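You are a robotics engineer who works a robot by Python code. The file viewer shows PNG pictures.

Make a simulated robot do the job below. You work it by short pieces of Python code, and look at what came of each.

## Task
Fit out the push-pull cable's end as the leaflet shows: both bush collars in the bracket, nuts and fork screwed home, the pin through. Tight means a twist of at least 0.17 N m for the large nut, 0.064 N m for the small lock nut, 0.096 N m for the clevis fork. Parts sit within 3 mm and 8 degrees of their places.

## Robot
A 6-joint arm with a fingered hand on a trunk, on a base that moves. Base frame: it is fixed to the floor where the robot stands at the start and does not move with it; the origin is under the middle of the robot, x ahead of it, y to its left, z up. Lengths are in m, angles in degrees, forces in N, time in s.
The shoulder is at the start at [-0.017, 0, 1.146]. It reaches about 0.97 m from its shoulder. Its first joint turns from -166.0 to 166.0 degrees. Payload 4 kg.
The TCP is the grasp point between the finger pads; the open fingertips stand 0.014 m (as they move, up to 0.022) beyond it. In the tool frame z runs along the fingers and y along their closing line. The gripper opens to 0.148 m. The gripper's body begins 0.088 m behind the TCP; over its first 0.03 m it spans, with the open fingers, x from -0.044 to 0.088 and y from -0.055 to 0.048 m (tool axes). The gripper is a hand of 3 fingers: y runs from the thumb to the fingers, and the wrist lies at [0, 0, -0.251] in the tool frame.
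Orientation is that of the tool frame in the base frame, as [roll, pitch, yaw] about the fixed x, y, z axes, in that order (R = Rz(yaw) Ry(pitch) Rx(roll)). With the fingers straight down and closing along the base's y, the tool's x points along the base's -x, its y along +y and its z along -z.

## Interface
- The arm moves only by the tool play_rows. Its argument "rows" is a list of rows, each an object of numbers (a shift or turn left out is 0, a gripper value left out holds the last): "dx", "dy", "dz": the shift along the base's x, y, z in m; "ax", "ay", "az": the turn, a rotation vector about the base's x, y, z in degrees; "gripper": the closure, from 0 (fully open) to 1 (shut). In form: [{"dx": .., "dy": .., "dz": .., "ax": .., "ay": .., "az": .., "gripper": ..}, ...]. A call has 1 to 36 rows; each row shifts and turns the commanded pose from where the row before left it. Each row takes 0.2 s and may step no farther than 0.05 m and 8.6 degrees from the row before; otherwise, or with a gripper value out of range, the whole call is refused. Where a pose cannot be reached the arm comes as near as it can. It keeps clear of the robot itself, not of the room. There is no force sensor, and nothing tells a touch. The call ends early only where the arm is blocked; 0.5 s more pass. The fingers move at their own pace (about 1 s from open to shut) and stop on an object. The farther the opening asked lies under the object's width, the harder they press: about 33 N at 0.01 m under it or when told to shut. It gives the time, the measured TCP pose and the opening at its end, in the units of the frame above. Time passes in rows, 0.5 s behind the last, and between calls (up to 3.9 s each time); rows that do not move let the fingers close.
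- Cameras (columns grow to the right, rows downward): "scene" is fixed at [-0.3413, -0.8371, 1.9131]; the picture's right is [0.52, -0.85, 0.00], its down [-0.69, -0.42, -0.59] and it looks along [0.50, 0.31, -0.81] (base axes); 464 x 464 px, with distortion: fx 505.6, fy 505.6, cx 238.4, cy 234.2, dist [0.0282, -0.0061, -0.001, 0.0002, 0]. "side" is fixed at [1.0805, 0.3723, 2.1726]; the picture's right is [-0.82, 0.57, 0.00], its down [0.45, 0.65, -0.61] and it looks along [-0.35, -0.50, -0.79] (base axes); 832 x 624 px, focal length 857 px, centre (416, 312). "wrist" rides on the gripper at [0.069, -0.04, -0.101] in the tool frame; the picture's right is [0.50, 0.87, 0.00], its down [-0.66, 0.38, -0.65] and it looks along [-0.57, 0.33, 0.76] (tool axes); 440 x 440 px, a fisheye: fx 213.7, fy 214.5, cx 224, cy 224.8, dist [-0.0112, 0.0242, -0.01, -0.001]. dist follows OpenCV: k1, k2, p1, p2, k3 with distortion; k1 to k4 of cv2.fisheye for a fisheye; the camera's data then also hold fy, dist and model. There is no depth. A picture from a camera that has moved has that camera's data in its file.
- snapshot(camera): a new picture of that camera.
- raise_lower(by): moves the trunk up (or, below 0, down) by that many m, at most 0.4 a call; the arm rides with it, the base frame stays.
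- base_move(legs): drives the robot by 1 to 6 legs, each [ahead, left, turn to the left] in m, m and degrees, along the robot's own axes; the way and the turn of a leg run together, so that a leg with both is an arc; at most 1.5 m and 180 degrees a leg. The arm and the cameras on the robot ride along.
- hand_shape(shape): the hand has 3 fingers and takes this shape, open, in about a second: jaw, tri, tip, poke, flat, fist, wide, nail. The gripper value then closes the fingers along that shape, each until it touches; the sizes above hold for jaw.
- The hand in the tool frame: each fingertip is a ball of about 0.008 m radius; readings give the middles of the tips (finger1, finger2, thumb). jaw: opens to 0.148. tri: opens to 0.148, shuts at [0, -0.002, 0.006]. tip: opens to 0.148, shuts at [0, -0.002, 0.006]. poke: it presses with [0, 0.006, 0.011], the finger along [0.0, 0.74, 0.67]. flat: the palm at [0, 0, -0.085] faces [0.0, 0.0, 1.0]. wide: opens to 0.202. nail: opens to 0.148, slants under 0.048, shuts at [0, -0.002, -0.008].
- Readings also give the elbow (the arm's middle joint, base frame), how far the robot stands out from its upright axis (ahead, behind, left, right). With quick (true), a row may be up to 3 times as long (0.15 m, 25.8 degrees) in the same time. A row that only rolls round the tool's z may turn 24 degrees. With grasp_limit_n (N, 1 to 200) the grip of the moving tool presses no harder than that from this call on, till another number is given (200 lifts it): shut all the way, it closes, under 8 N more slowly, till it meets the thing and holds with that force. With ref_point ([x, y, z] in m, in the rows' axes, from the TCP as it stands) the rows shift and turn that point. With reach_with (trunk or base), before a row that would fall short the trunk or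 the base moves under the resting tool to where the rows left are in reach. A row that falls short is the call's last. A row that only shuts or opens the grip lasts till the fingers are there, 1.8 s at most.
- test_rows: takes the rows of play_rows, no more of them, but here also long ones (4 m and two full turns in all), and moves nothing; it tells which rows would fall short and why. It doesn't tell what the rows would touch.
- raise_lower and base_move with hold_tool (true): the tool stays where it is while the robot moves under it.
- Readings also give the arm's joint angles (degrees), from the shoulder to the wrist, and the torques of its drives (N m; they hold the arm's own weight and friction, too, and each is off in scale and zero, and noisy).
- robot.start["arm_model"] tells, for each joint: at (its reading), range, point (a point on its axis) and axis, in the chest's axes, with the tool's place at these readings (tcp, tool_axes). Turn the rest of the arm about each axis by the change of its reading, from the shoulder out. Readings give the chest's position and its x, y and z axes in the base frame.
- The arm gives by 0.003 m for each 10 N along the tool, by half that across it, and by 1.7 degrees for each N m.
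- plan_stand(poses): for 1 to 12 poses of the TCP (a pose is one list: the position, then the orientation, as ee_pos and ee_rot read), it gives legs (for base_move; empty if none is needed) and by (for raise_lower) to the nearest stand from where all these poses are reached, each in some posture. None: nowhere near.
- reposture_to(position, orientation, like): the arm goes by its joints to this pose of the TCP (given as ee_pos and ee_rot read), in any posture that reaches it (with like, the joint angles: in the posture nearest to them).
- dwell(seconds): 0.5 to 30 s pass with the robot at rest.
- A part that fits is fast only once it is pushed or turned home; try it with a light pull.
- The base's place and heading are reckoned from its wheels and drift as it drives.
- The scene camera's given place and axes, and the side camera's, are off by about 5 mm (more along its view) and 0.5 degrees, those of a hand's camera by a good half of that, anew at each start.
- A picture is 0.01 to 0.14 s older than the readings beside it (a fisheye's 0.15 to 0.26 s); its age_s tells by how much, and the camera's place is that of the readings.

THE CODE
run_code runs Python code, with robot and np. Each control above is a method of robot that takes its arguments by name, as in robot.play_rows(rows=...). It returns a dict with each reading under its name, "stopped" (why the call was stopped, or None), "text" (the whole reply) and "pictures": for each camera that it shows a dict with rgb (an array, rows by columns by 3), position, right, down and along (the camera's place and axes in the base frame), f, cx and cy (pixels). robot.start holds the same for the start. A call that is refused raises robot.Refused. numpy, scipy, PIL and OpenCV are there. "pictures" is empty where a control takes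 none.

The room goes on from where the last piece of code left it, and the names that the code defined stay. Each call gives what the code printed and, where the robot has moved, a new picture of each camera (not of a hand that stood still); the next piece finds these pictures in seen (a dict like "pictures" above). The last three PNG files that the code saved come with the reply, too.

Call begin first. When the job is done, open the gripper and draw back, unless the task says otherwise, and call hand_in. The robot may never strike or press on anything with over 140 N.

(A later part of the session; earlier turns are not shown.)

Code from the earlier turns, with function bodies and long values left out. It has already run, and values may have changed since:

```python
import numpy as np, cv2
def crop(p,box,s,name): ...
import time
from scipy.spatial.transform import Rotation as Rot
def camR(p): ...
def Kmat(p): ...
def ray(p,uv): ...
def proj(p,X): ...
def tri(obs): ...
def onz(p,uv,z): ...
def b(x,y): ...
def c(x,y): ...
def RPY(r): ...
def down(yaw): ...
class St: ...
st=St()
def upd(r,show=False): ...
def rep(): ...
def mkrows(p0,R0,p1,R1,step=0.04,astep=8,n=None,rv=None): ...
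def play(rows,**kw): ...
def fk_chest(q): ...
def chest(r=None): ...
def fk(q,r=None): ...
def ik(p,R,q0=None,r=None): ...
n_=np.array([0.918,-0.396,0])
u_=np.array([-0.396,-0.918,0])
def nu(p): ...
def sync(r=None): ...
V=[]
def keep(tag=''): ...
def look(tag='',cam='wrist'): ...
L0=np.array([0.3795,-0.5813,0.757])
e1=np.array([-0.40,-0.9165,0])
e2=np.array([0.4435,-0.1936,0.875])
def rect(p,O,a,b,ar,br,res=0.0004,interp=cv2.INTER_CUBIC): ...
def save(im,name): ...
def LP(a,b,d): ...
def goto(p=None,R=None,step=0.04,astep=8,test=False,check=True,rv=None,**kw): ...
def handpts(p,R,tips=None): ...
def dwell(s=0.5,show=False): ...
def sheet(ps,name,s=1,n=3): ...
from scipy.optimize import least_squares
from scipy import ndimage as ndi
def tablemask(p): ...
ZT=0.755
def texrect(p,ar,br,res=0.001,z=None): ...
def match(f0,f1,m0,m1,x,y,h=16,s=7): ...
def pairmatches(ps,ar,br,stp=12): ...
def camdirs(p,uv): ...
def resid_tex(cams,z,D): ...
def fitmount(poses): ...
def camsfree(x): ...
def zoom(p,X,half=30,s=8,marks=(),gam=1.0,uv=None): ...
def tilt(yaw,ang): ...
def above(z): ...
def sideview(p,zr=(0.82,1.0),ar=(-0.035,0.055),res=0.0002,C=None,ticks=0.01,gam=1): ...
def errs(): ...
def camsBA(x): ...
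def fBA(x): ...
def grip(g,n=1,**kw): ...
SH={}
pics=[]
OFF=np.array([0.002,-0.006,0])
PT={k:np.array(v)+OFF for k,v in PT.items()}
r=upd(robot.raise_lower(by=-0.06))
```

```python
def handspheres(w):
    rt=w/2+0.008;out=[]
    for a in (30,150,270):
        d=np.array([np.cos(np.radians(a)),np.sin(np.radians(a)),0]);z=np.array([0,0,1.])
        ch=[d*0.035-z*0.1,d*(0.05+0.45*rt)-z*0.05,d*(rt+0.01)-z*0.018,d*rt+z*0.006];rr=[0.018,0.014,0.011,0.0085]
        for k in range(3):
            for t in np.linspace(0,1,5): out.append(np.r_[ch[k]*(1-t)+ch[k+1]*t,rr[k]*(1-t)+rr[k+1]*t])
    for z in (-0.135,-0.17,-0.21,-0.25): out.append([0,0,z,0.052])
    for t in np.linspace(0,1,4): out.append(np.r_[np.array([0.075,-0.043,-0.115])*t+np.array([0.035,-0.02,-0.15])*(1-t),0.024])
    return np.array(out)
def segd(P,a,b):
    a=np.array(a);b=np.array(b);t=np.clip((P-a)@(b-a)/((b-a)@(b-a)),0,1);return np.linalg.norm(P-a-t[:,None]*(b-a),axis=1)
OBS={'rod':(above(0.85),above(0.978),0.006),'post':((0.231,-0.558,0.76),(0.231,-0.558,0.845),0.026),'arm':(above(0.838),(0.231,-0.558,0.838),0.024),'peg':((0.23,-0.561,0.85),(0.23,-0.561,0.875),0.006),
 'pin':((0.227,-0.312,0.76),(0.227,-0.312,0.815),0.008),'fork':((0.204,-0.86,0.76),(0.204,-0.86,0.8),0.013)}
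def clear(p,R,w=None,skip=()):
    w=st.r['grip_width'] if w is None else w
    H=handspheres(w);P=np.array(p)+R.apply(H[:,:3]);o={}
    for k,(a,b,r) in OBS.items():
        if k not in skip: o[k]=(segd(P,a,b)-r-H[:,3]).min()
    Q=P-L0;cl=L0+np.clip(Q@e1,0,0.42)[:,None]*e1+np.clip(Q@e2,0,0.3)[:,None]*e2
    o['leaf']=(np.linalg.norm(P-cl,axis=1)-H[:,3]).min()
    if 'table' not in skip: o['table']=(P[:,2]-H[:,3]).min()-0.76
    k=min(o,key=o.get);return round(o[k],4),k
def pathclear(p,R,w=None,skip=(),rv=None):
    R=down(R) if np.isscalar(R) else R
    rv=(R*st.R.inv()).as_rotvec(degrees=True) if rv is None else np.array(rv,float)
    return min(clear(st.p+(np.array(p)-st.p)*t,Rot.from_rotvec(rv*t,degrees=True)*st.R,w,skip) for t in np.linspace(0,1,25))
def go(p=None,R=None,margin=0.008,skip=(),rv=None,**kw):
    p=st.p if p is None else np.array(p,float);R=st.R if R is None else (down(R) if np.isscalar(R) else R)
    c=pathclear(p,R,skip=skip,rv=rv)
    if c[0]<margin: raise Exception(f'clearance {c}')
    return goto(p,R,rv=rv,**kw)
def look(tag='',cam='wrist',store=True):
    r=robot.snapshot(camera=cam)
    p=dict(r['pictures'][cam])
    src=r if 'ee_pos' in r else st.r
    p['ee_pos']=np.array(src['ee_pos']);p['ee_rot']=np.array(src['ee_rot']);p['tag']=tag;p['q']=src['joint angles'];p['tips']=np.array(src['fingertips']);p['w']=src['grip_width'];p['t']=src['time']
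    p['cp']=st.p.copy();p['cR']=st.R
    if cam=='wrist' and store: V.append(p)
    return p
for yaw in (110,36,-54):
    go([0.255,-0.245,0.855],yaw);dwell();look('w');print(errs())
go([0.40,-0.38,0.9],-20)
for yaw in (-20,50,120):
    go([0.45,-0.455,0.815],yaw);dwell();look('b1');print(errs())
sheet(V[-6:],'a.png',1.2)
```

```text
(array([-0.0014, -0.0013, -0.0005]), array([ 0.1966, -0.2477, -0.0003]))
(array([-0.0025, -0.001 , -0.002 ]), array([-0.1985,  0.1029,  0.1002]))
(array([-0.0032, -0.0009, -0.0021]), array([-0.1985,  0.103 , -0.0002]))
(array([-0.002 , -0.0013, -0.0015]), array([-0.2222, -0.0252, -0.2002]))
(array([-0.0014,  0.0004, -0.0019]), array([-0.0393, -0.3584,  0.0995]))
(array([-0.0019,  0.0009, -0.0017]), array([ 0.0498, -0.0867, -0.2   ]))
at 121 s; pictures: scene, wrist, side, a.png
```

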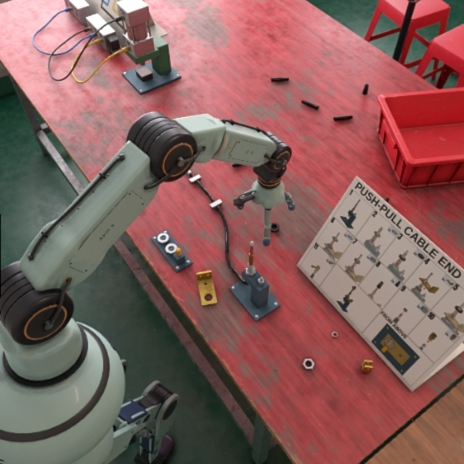

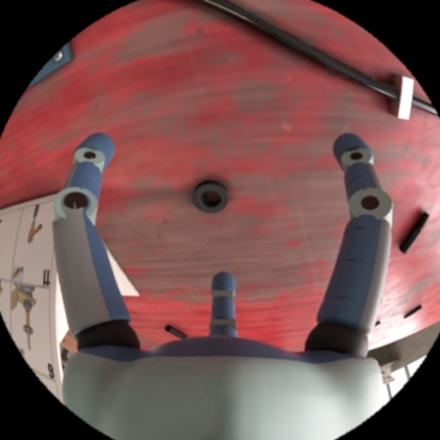

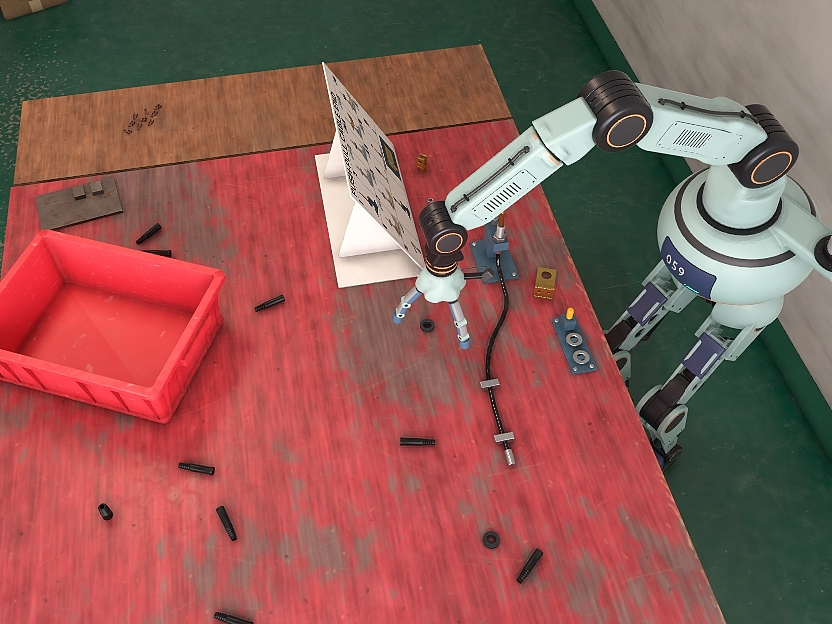

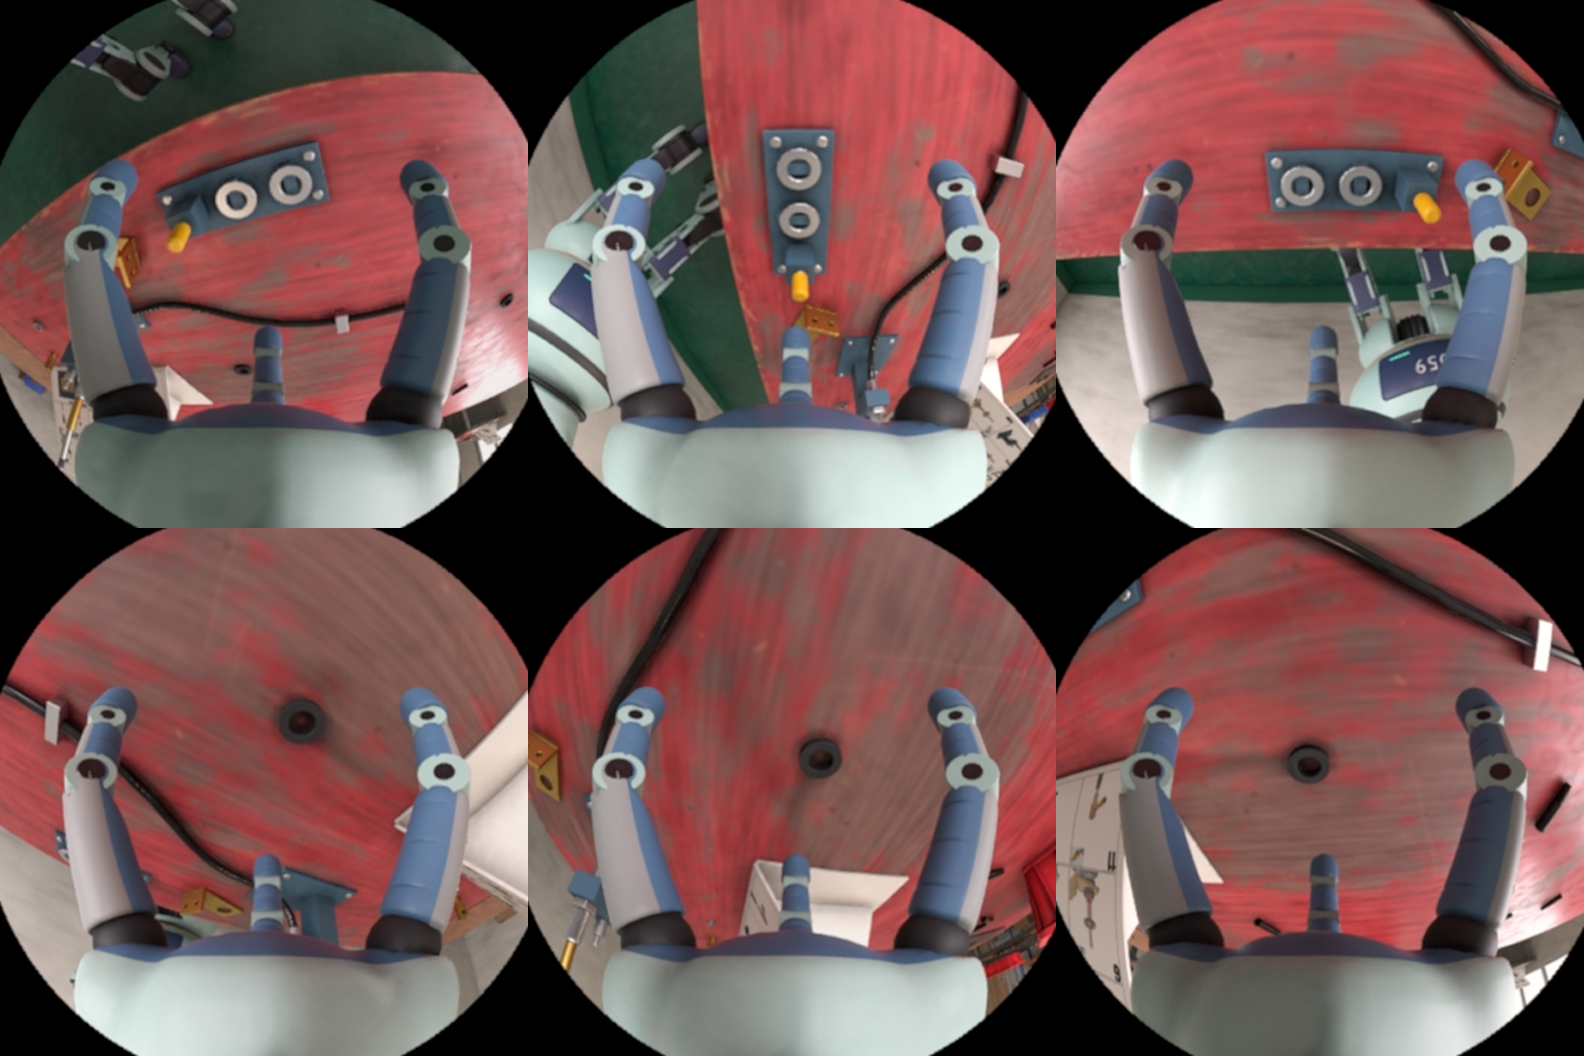

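```python
go([0.45,-0.455,0.85],30)
d=np.array([np.cos(np.radians(240)),np.sin(np.radians(240)),0])
go(np.array([0.461,-0.474,0.84])-0.02*d,tilt(30,35))
go(np.array([0.461,-0.474,0.815])-0.02*d);dwell();p=look('b1s');print(errs())
go(st.p+[0,0,0.04]);go(R=30)
B1=np.array([0.461,-0.474,0.765])
sheet([zoom(q,B1,25,9,gam=0.5) for q in V[-4:]],'a.png',n=2)
sheet([zoom(q,[0.245,-0.27,0.78],70,4,gam=0.8) for q in V[-7:-4]],'b.png',n=3)
```

```text
(array([-0.0025,  0.0008, -0.0024]), array([-0.0104,  0.0128,  0.1791]))
at 128 s; pictures: scene, wrist, side, a.png, b.png
```

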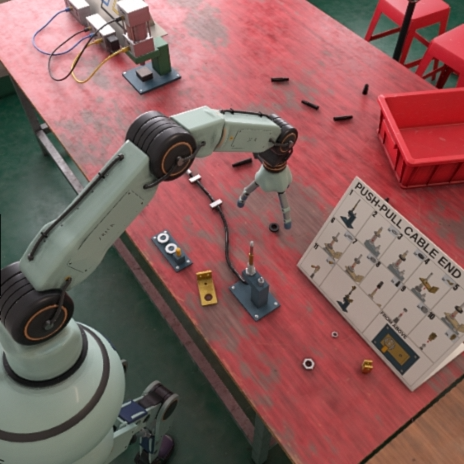

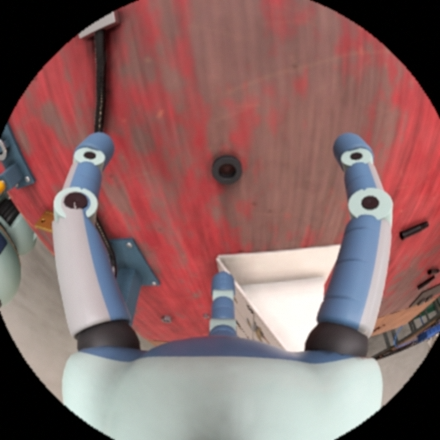

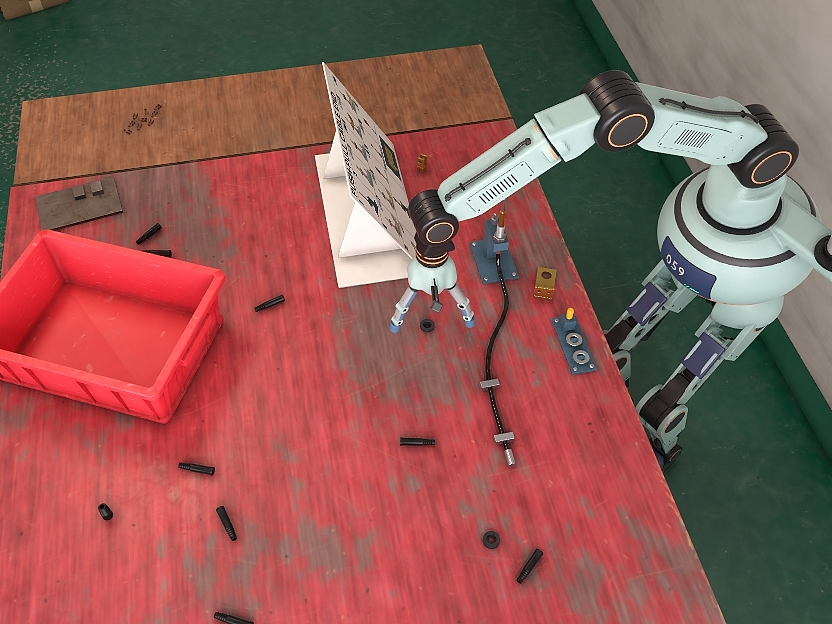

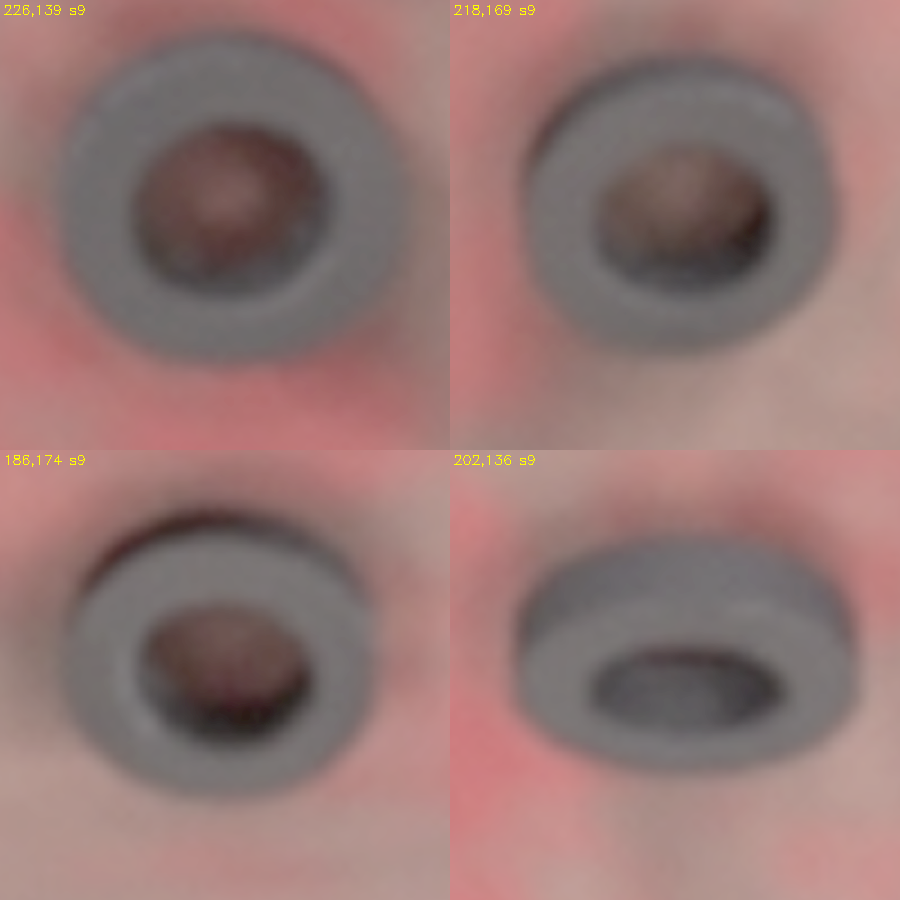

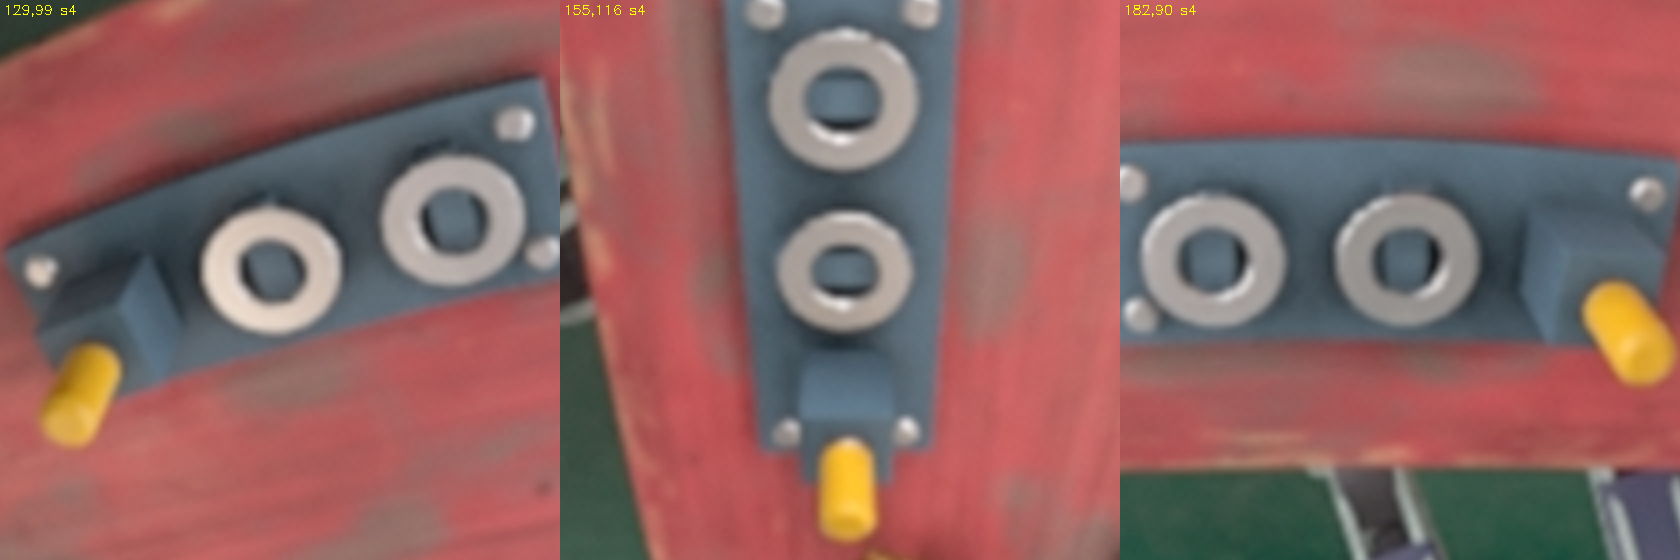

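```python
def stretch(im,lo,hi): return np.clip((im.astype(float).mean(2)-lo)/(hi-lo)*255,0,255).astype(np.uint8)
ims=[stretch(zoom(q,B1,25,9),30,75) for q in V[-4:]]
sheet(ims,'a.png',n=2)
from scipy.sparse import lil_matrix
def texrect(p,ar,br,res=0.001,z=None):
    z=ZT if z is None else z
    im=rect(p,[0,0,z],[1,0,0],[0,1,0],ar,br,res).astype(np.float32)+1
    q=dict(p);q['rgb']=tablemask(p).astype(np.uint8)*255
    m=rect(q,[0,0,z],[1,0,0],[0,1,0],ar,br,res,cv2.INTER_NEAREST)>0
    A,B=np.meshgrid(np.arange(ar[0],ar[1],res),np.arange(br[1],br[0],-res))
    nn=A*n_[0]+B*n_[1];uu=A*u_[0]+B*u_[1]
    m&=(nn>0.28)&(uu<0.82)&~((nn>0.565)&(nn<0.80)&(uu>0.37))
    h=p['position'][2]-z;dist=np.hypot(A-p['position'][0],B-p['position'][1])
    m&=dist<1.6*h
    f=np.log(im[...,0])-0.5*np.log(im[...,1])-0.5*np.log(im[...,2])
    f=cv2.GaussianBlur(f,(0,0),1.2)
    return f,m
MT=np.r_[0.0012,0.0014,0.0006,np.radians([-0.384,-0.107,-0.062])]
def setcam(p,R,t):
    q=dict(p);q['position']=np.array(t);q['right'],q['down'],q['along']=R.T;return q
def corr(p):
    R=camR(p).T;return setcam(p,R@Rot.from_rotvec(MT[3:]).as_matrix(),p['position']+R@MT[:3])
ZT=0.76
def runBA(V,ar=(0.0,0.72),br=(-0.92,-0.02),stp=16):
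    global MT,ZT
    C=[corr(p) for p in V]
    M=pairmatches(C,ar,br,stp=stp)
    D=[(i,j,camdirs(C[i],a),camdirs(C[j],b)) for i,j,a,b in M]
    N=len(V);print(N,len(D),sum(len(d[2]) for d in D))
    R0=[camR(p).T for p in V]
    def cams(x):
        Rm=Rot.from_rotvec(x[3:6]).as_matrix();Y=x[7:].reshape(-1,6);Ry=Rot.from_rotvec(Y[:,3:]).as_matrix()
        return [(Ry[i]@R0[i]@Rm,V[i]['position']+R0[i]@x[:3]+Y[i,:3]) for i in range(N)]
    w=np.tile([1/0.0006]*3+[1/np.radians(0.08)]*3,N)
    def f(x):
        r=resid_tex(cams(x),x[6],D)/0.5
        r=r/np.sqrt(np.sqrt(1+4*r*r))
        return np.r_[r,x[7:]*w,x[:3]/0.004]
    s=least_squares(f,np.r_[MT,ZT,np.zeros(6*N)],x_scale=0.001,max_nfev=12)
    x=s.x;print(x[:3]*1000,np.degrees(x[3:6]),x[6]);y=x[7:].reshape(-1,6);print(np.c_[y[:,:3]*1000,np.degrees(y[:,3:])].round(2))
    print('sd',np.sqrt(np.diag(np.linalg.inv(s.jac.T@s.jac)))[:7]*1000, np.median(np.abs(resid_tex(cams(x),x[6],D))))
    MT=x[:6];ZT=x[6]
    return [setcam(p,*c) for p,c in zip(V,cams(x))]
t0=time.time();W=runBA(V);print(time.time()-t0)
```

```text
19 144 10199
[ 0.8951  1.9837 -0.3187] [-0.3895  0.0418 -0.1977] 0.7614469991351367
[[-0.03  0.51  0.5  -0.02  0.04 -0.07]
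 [ 0.39  0.05  0.02  0.01 -0.01  0.03]
 [ 0.73  0.11 -0.46  0.03  0.01  0.02]
 [-0.03  0.1  -0.47 -0.04  0.03  0.02]
 [-0.52 -1.48  0.75  0.05 -0.02 -0.11]
 [-0.18  0.65  0.   -0.03 -0.05 -0.06]
 [ 0.67  0.84 -0.02  0.02 -0.   -0.11]
 [-0.46  0.81 -0.2  -0.07  0.03  0.07]
 [ 0.25  1.02  0.31 -0.03 -0.06  0.09]
 [-0.88 -1.   -0.45 -0.04 -0.01  0.02]
 [-0.01  0.14 -0.1   0.01  0.05  0.  ]
 [-0.21  0.19  0.16 -0.08  0.03  0.03]
 [-0.07 -0.16 -1.17  0.    0.03  0.14]
 [-0.37  0.3  -0.45  0.03  0.04 -0.06]
 [ 0.12 -0.08 -0.04 -0.02 -0.03 -0.04]
 [ 0.31 -0.55 -0.21 -0.1  -0.02 -0.01]
 [-0.   -0.81  0.23  0.04 -0.03  0.04]
 [-0.23 -1.19  0.87 -0.07 -0.05  0.  ]
 [ 0.5   0.54  0.73 -0.03  0.03  0.07]]
sd [0.1806 0.4408 0.3986 0.3997 0.747  0.6498 0.6021] 0.09224669839819799
47.5173659324646
at 128 s; pictures: a.png
```

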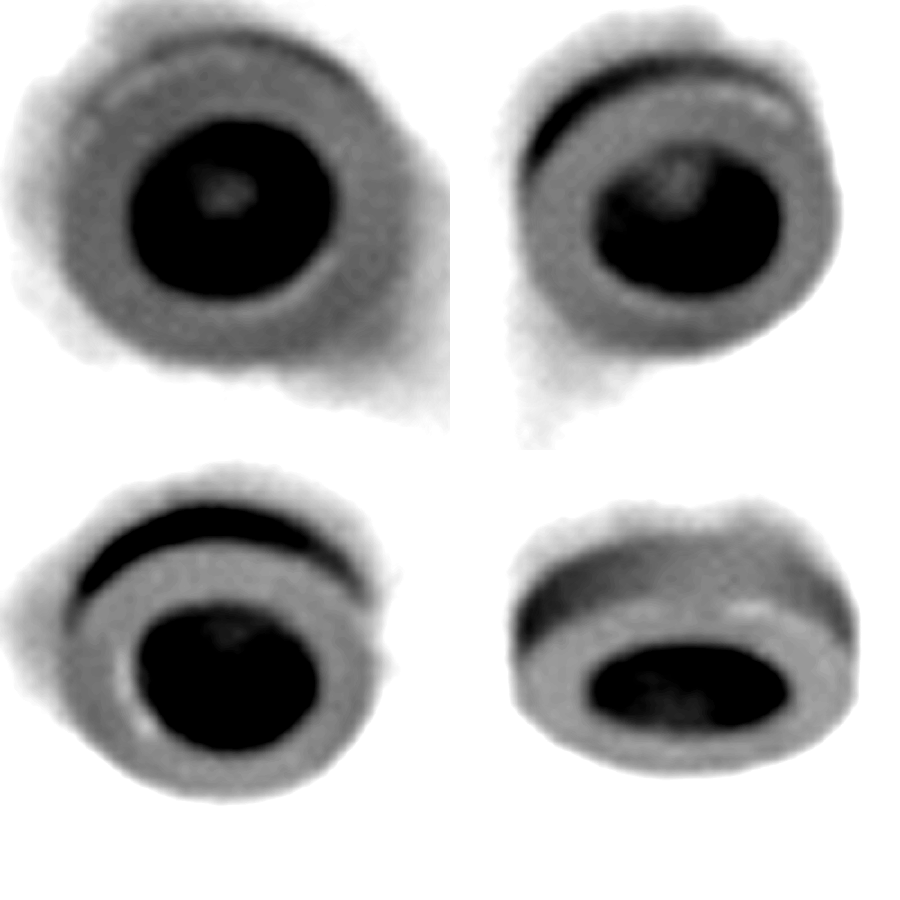

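```python
def circ(c,r,n=48,a=None):
    a=np.linspace(0,2*np.pi,n,endpoint=False) if a is None else np.array(a)
    return np.array(c)+r*np.c_[np.cos(a),np.sin(a),0*a]
def samp(im,uv):
    uv=np.asarray(uv)
    if im.ndim==2: return ndi.map_coordinates(im,[uv[...,1],uv[...,0]],order=3,mode='nearest')
    return np.stack([ndi.map_coordinates(im[...,k],[uv[...,1],uv[...,0]],order=3,mode='nearest') for k in range(im.shape[2])],-1)
def lin(p): return (p['rgb']/255.)**2.2
def edges(p,P,Pout,rng=3,pol=0,img=None,thr=0.0):
    # P: model points, Pout: same points pushed outward a bit. returns found uv, normals, strength
    uv=proj(p,P);uo=proj(p,Pout)
    tn=np.gradient(uv,axis=0);nr=np.c_[tn[:,1],-tn[:,0]];nr/=np.linalg.norm(nr,axis=1)[:,None]
    nr*=np.sign(((uo-uv)*nr).sum(1))[:,None]
    ts=np.arange(-rng-0.5,rng+0.51,0.1)
    im=(p['rgb']/255.) if img is None else img
    pr=samp(im,uv[:,None,:]+ts[None,:,None]*nr[:,None,:])
    g=pr[:,10:]-pr[:,:-10];tt=ts[5:-5]
    if g.ndim==3: g=np.linalg.norm(g,axis=2)*(1 if pol==0 else (np.sign(g.sum(2))==pol))
    else: g=np.abs(g) if pol==0 else g*pol
    k=g.argmax(1);stg=g.max(1);ok=(k>0)&(k<len(tt)-1)&(stg>thr)
    return uv+tt[k][:,None]*nr,nr,ok
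def fitcurves(ps,model,x0,prior=None,rngs=(4,2,1.5),verbose=True,thr=0.02):
    # model(x,p)-> list of (P,Pout,pol)
    x=np.array(x0,float)
    for rng in rngs:
        E=[[edges(p,P,Po,rng,pol,thr=thr) for P,Po,pol in model(x,p)] for p in ps]
        def f(y):
            o=[]
            for p,e in zip(ps,E):
                for (P,Po,pol),(uv,nr,ok) in zip(model(y,p),e): o.append((((proj(p,P)-uv)*nr).sum(1))[ok])
            if prior is not None: o.append((y-x0)/np.array(prior)*0.3)
            return np.concatenate(o)
        s=least_squares(f,x,loss='soft_l1',f_scale=0.3,x_scale=0.001);x=s.x
    if verbose: print('fit',x.round(4),'med',np.median(np.abs(s.fun)).round(2),'n',len(s.fun))
    return x
def azto(p,c): d=p['position']-np.array(c);return np.arctan2(d[1],d[0])
def arc(p,c,a0,a1,n=20): return azto(p,c)+np.radians(np.linspace(a0,a1,n))
def cm(c,r,pol=0,a=None): return (circ(c,r,a=a),circ(c,r+0.0005,a=a),pol)
def bushmodel(x,p):
    c=x[:3];cb=[x[0],x[1],x[5]]
    return [cm(c,x[3],0,arc(p,c,95,265)),cm(c,x[4],1),cm(cb,x[3],0,arc(p,c,-80,80))]
ps=[p for p in W if p['tag'] in('b1','b1s')]
X,e=tri(list(zip(ps,[(251.3,162),(244,193),(211,198.7),(228,162)])));print(X,e)
xb=fitcurves(ps,bushmodel,[*X,0.015,0.0087,X[2]-0.006])
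ims=[zoom(p,xb[:3],25,8,[m[0] for m in bushmodel(xb,p)],gam=0.5) for p in ps]
def washmodel(x,p):
    c=x[:3];return [cm(c,x[3],-1,arc(p,c,95,265)),cm(c,x[4],1,arc(p,c,-85,85)),cm([x[0],x[1],x[5]],x[3],-1,arc(p,c,-60,60))]
ps=[p for p in W if p['tag']=='w']
XW=[]
for uvs in ([(242,154),(225.5,141),(205,154.5)],[(196.5,166),(226,183.5),(253.5,154.5)]):
    X,e=tri(list(zip(ps,uvs)));print(X,e)
    xw=fitcurves(ps,washmodel,[*X,0.016,0.0085,X[2]-0.003]);XW.append(xw)
    ims+=[zoom(p,xw[:3],25,8,[m[0] for m in washmodel(xw,p)]) for p in ps[:2]]
sheet(ims,'a.png',n=4)
```

```text
[ 0.4627 -0.4748  0.7699] [[-0.2, -0.1], [-0.1, 0.1], [-0.1, 0.2], [-0.0, -0.1]]
fit [ 0.4623 -0.4751  0.7699  0.0151  0.0083  0.7644] med 0.2 n 352
[ 0.2621 -0.2323  0.7769] [[-0.1, 0.0], [0.2, -0.2], [0.1, 0.2]]
fit [ 0.262  -0.2321  0.777   0.0164  0.0082  0.7786] med 0.2 n 180
[ 0.2446 -0.2725  0.7766] [[-0.1, 0.2], [-0.1, -0.2], [0.0, 0.0]]
fit [ 0.2447 -0.2724  0.7779  0.0162  0.0084  0.7773] med 0.11 n 180
at 128 s; pictures: a.png
```

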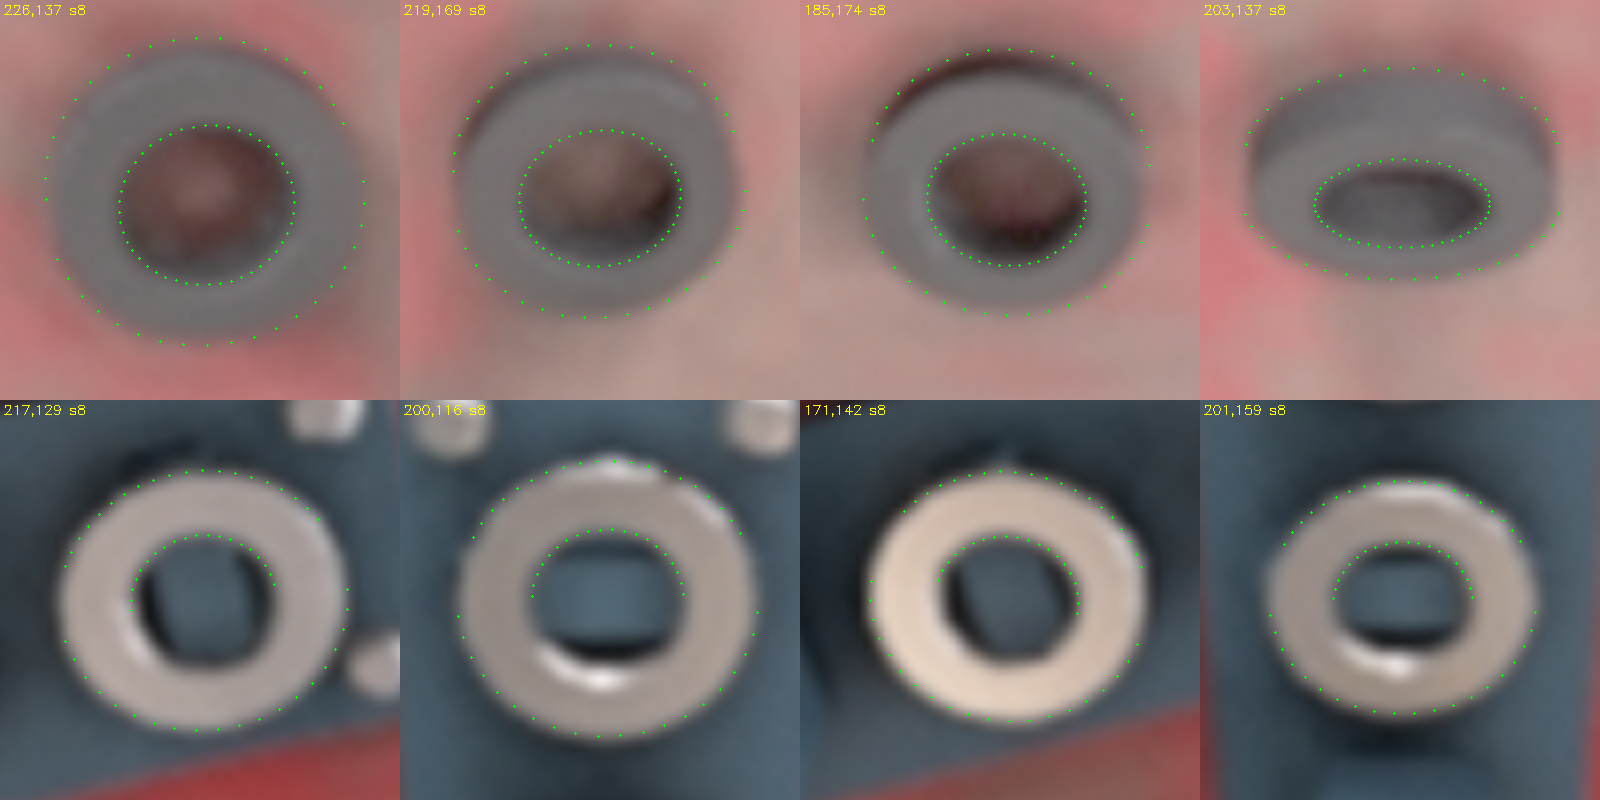

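```python
def sil(p,c,r,z0,z1,n=8,pol=0):
    a=azto(p,c);dist=np.hypot(*(p['position'][:2]-np.array(c[:2])));b=np.arccos(r/dist);o=[]
    for sg in(1,-1):
        d=np.array([np.cos(a+sg*b),np.sin(a+sg*b),0]);P=np.c_[np.full(n,c[0]),np.full(n,c[1]),np.linspace(z0,z1,n)]
        o.append((P+r*d,P+(r+0.0005)*d,pol))
    return o
def rodmodel(x,p):
    c=[x[0],x[1],0]
    return sil(p,c,x[2],0.969,0.979,5)+sil(p,c,x[3],0.94,0.96)+sil(p,c,x[4],0.902,0.927)+sil(p,c,x[5],0.872,0.886)+[cm([x[0],x[1],x[6]],x[2]-0.0005,0,arc(p,c,130,230,5))]
ps=[p for p in W if p['tag'] in('cal','rodside')]
xr=fitcurves(ps,rodmodel,[0.247,-0.5205,0.0038,0.0036,0.0055,0.008,0.982],rngs=(2.5,1.5,1))
ROD=np.array([xr[0],xr[1],xr[6]])
ps2=[p for p in W if p['tag']=='rodside']+[W[10],W[6]]
sheet([sideview(p,ar=(-0.03,0.055),zr=(0.83,0.99)) for p in ps2],'a.png',n=4)
sheet([zoom(p,above(0.93),60,4,[m[0] for m in rodmodel(xr,p)]) for p in ps[:6]],'b.png')
```

```text
fit [ 0.2464 -0.521   0.0037  0.0037  0.0051  0.0079  0.9816] med 0.3 n 585
at 128 s; pictures: a.png, b.png
```

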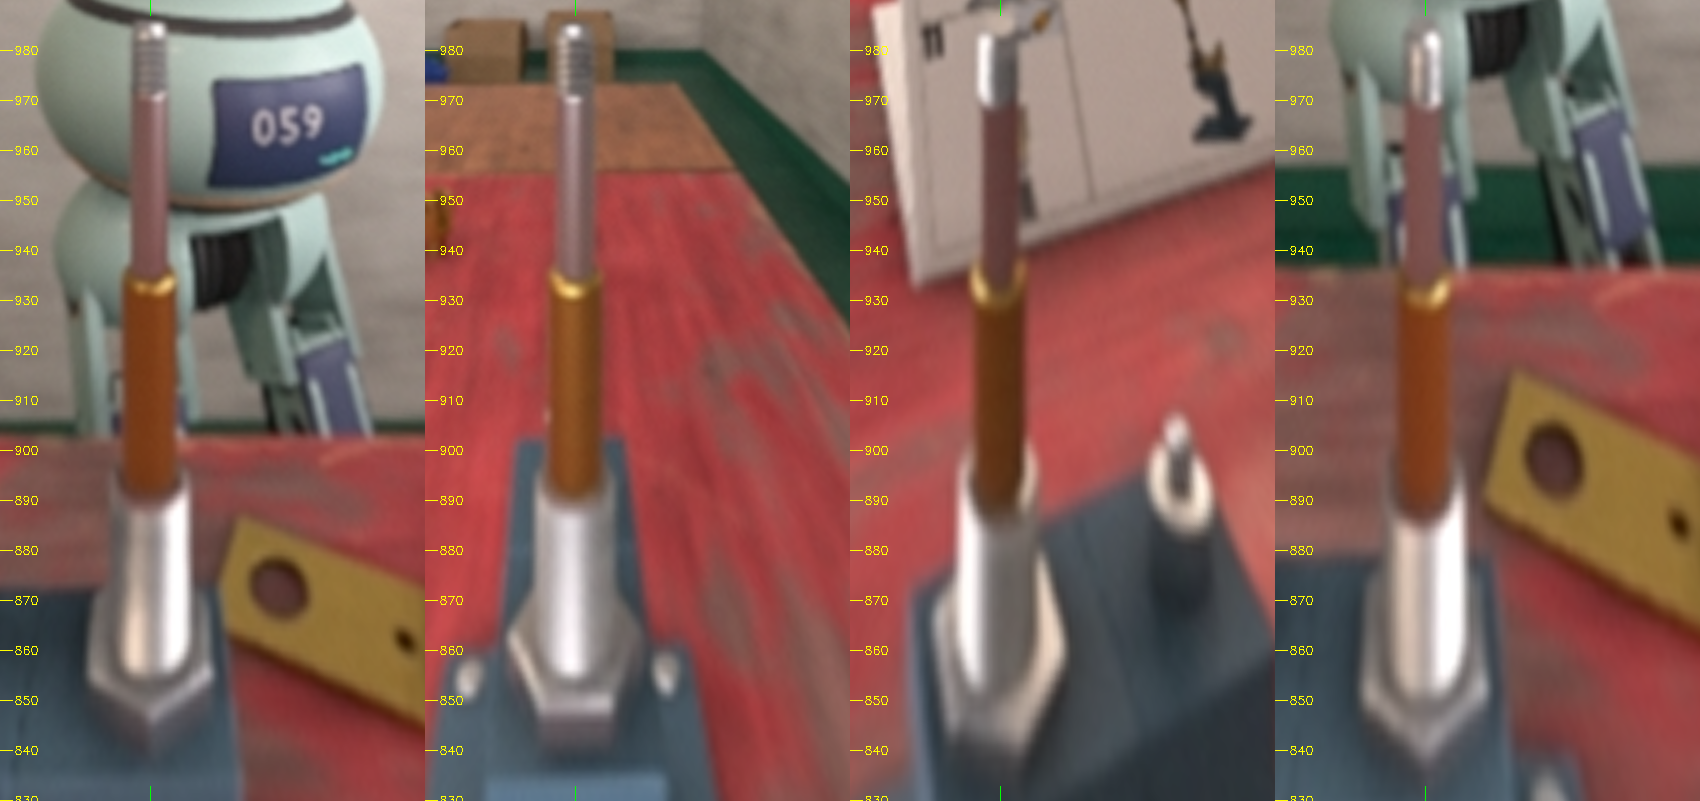

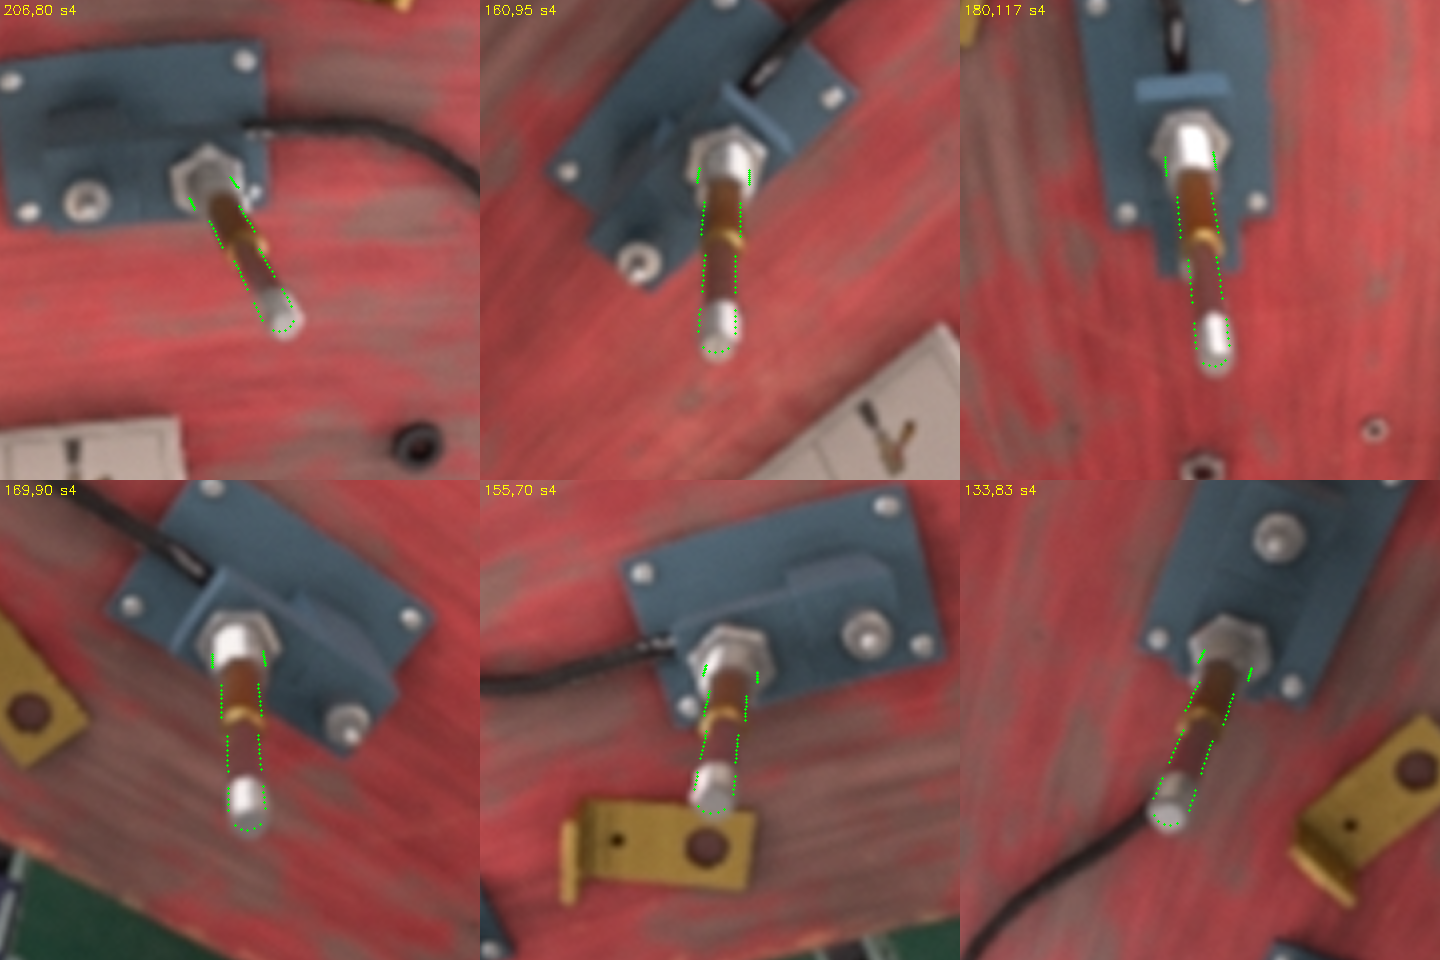

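```python
ROD[2]=0.9845
OBS['rod']=(above(0.85),above(0.981),0.006)
n0=len(V)
go([0.3,-0.36,0.92],60)
for P,yaw in [((0.17,-0.385,0.87),60),((0.15,-0.41,0.86),130),((0.19,-0.38,0.87),-10)]:
    go(P,yaw);dwell();look('br')
go([0.19,-0.38,1.04],60);go([0.18,-0.72,1.04],100)
for P,yaw in [((0.16,-0.735,0.84),120),((0.16,-0.735,0.84),40),((0.14,-0.735,0.84),-40),((0.16,-0.83,0.85),60),((0.15,-0.84,0.85),140)]:
    go(P,yaw);dwell();look('nuts')
sheet(V[n0:],'a.png',1,n=4)
```

```text
pos err [-0.004   0.0012  0.001 ]
at 157 s; pictures: scene, wrist, side, a.png
```

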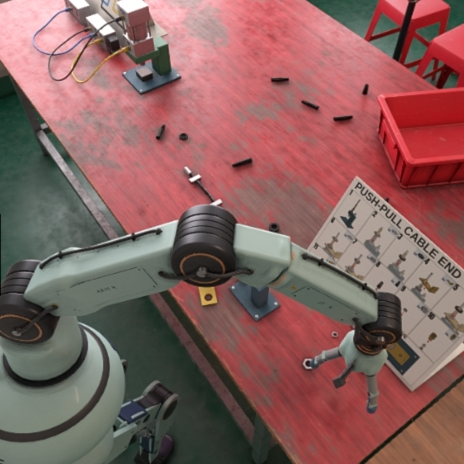

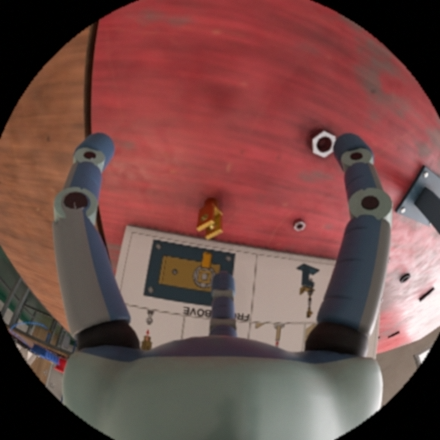

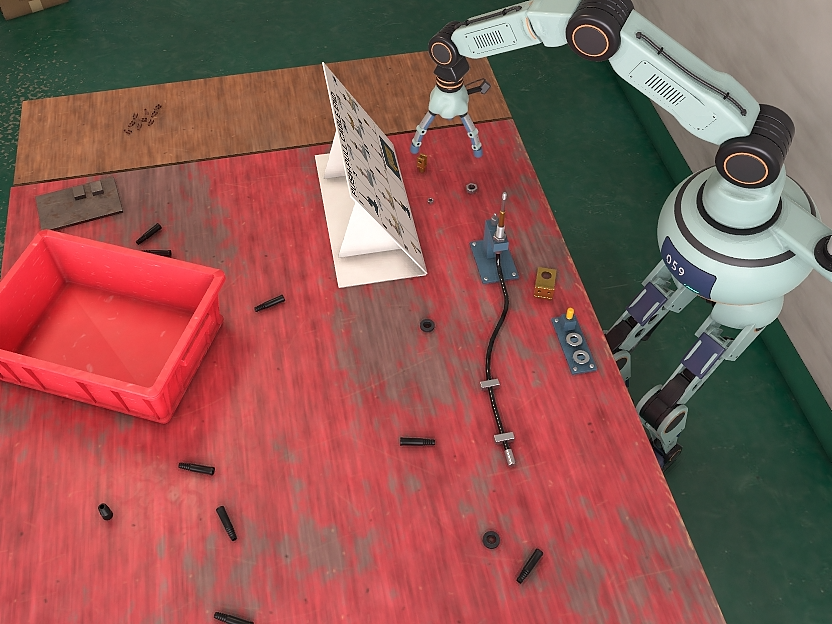

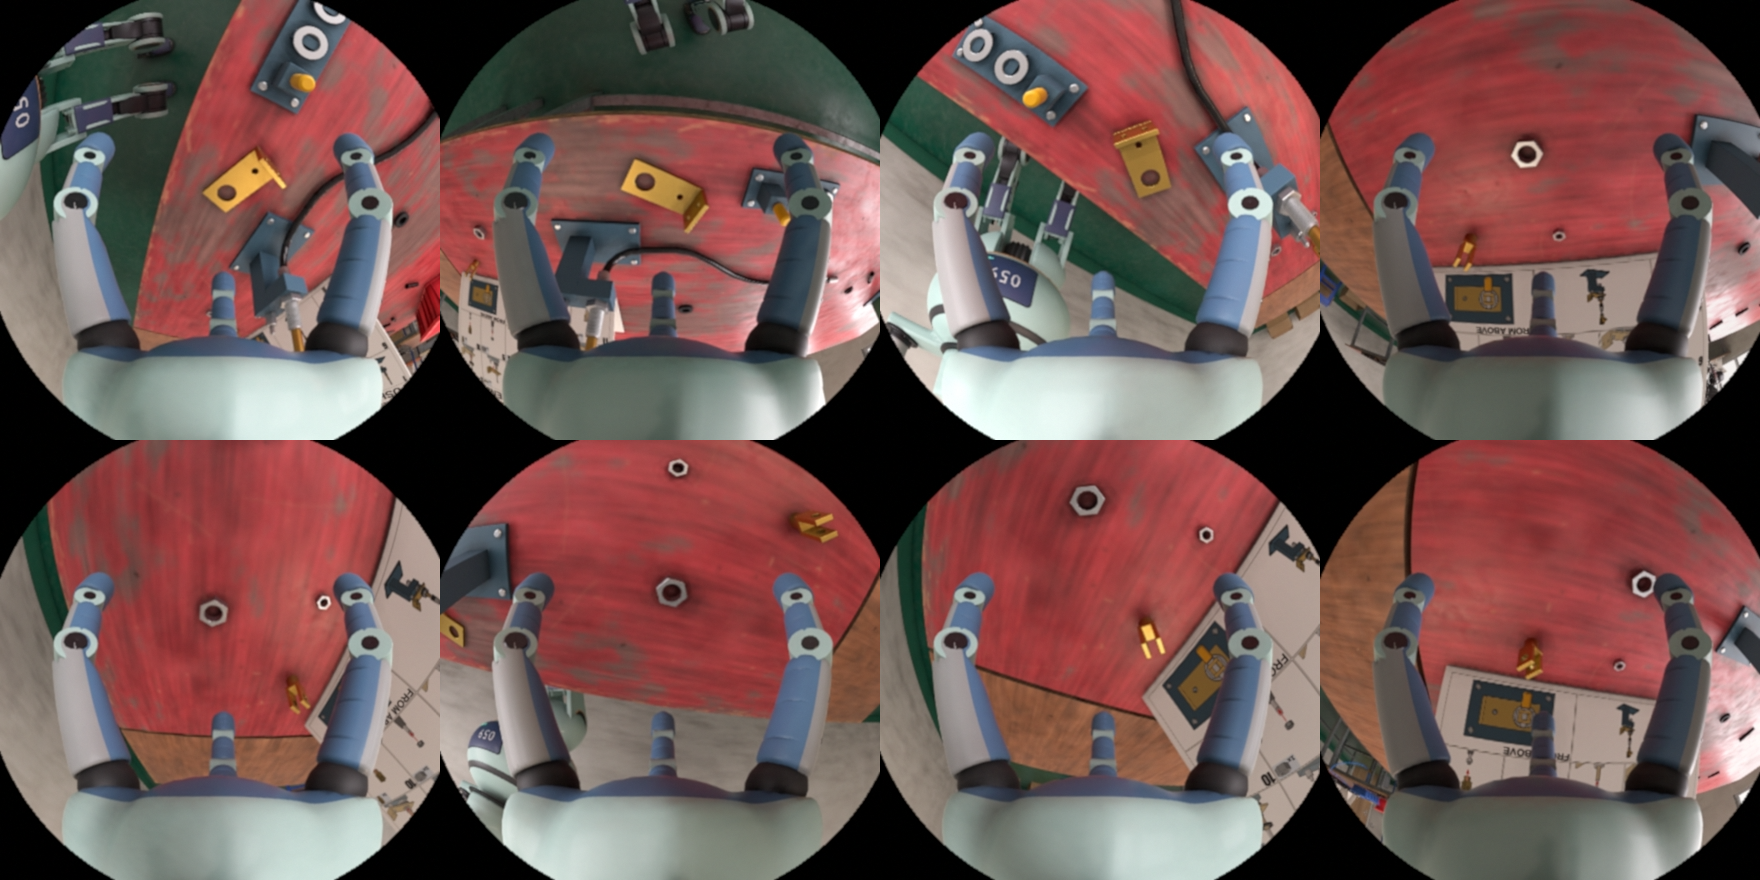

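```python
go([0.15,-0.8,1.04],120);go([0.3,-0.4,1.04],120);go([0.42,-0.25,0.95],150);dwell();look('mid')
go([0.52,-0.11,0.86],180);dwell();look('b2')
go([0.545,-0.095,0.83],tilt(183,25));dwell();look('b2');rep()
B2=PT['bush2']+[0.002,0,0.003]
sheet([zoom(corr(q),B2,25,9,gam=0.5) for q in V[-2:]]+[np.dstack([stretch(zoom(corr(q),B2,25,9),25,80)]*3) for q in V[-2:]],'a.png',n=2)
```

```text
pos err [-0.0044  0.0025  0.001 ]
t 167.4 pos [0.5405, -0.0925, 0.8311] rot [166.4, 21.3, -179.7] w 0.1465 | cmd [ 0.545 -0.095  0.83 ] [ 166.9   21.5 -179.5] 
  q [-11.7, 47.0, 0.0, 75.8, 17.5, 25.8, -96.2] tq [-0.79, -24.23, 0.14, -6.2, 0.09, -0.26, 0.04] tips [[0.0707, 0.0406, 0.0056], [-0.0707, 0.0411, 0.0061], [0.0007, -0.0814, 0.0059]]
at 167 s; pictures: scene, wrist, side, a.png
```

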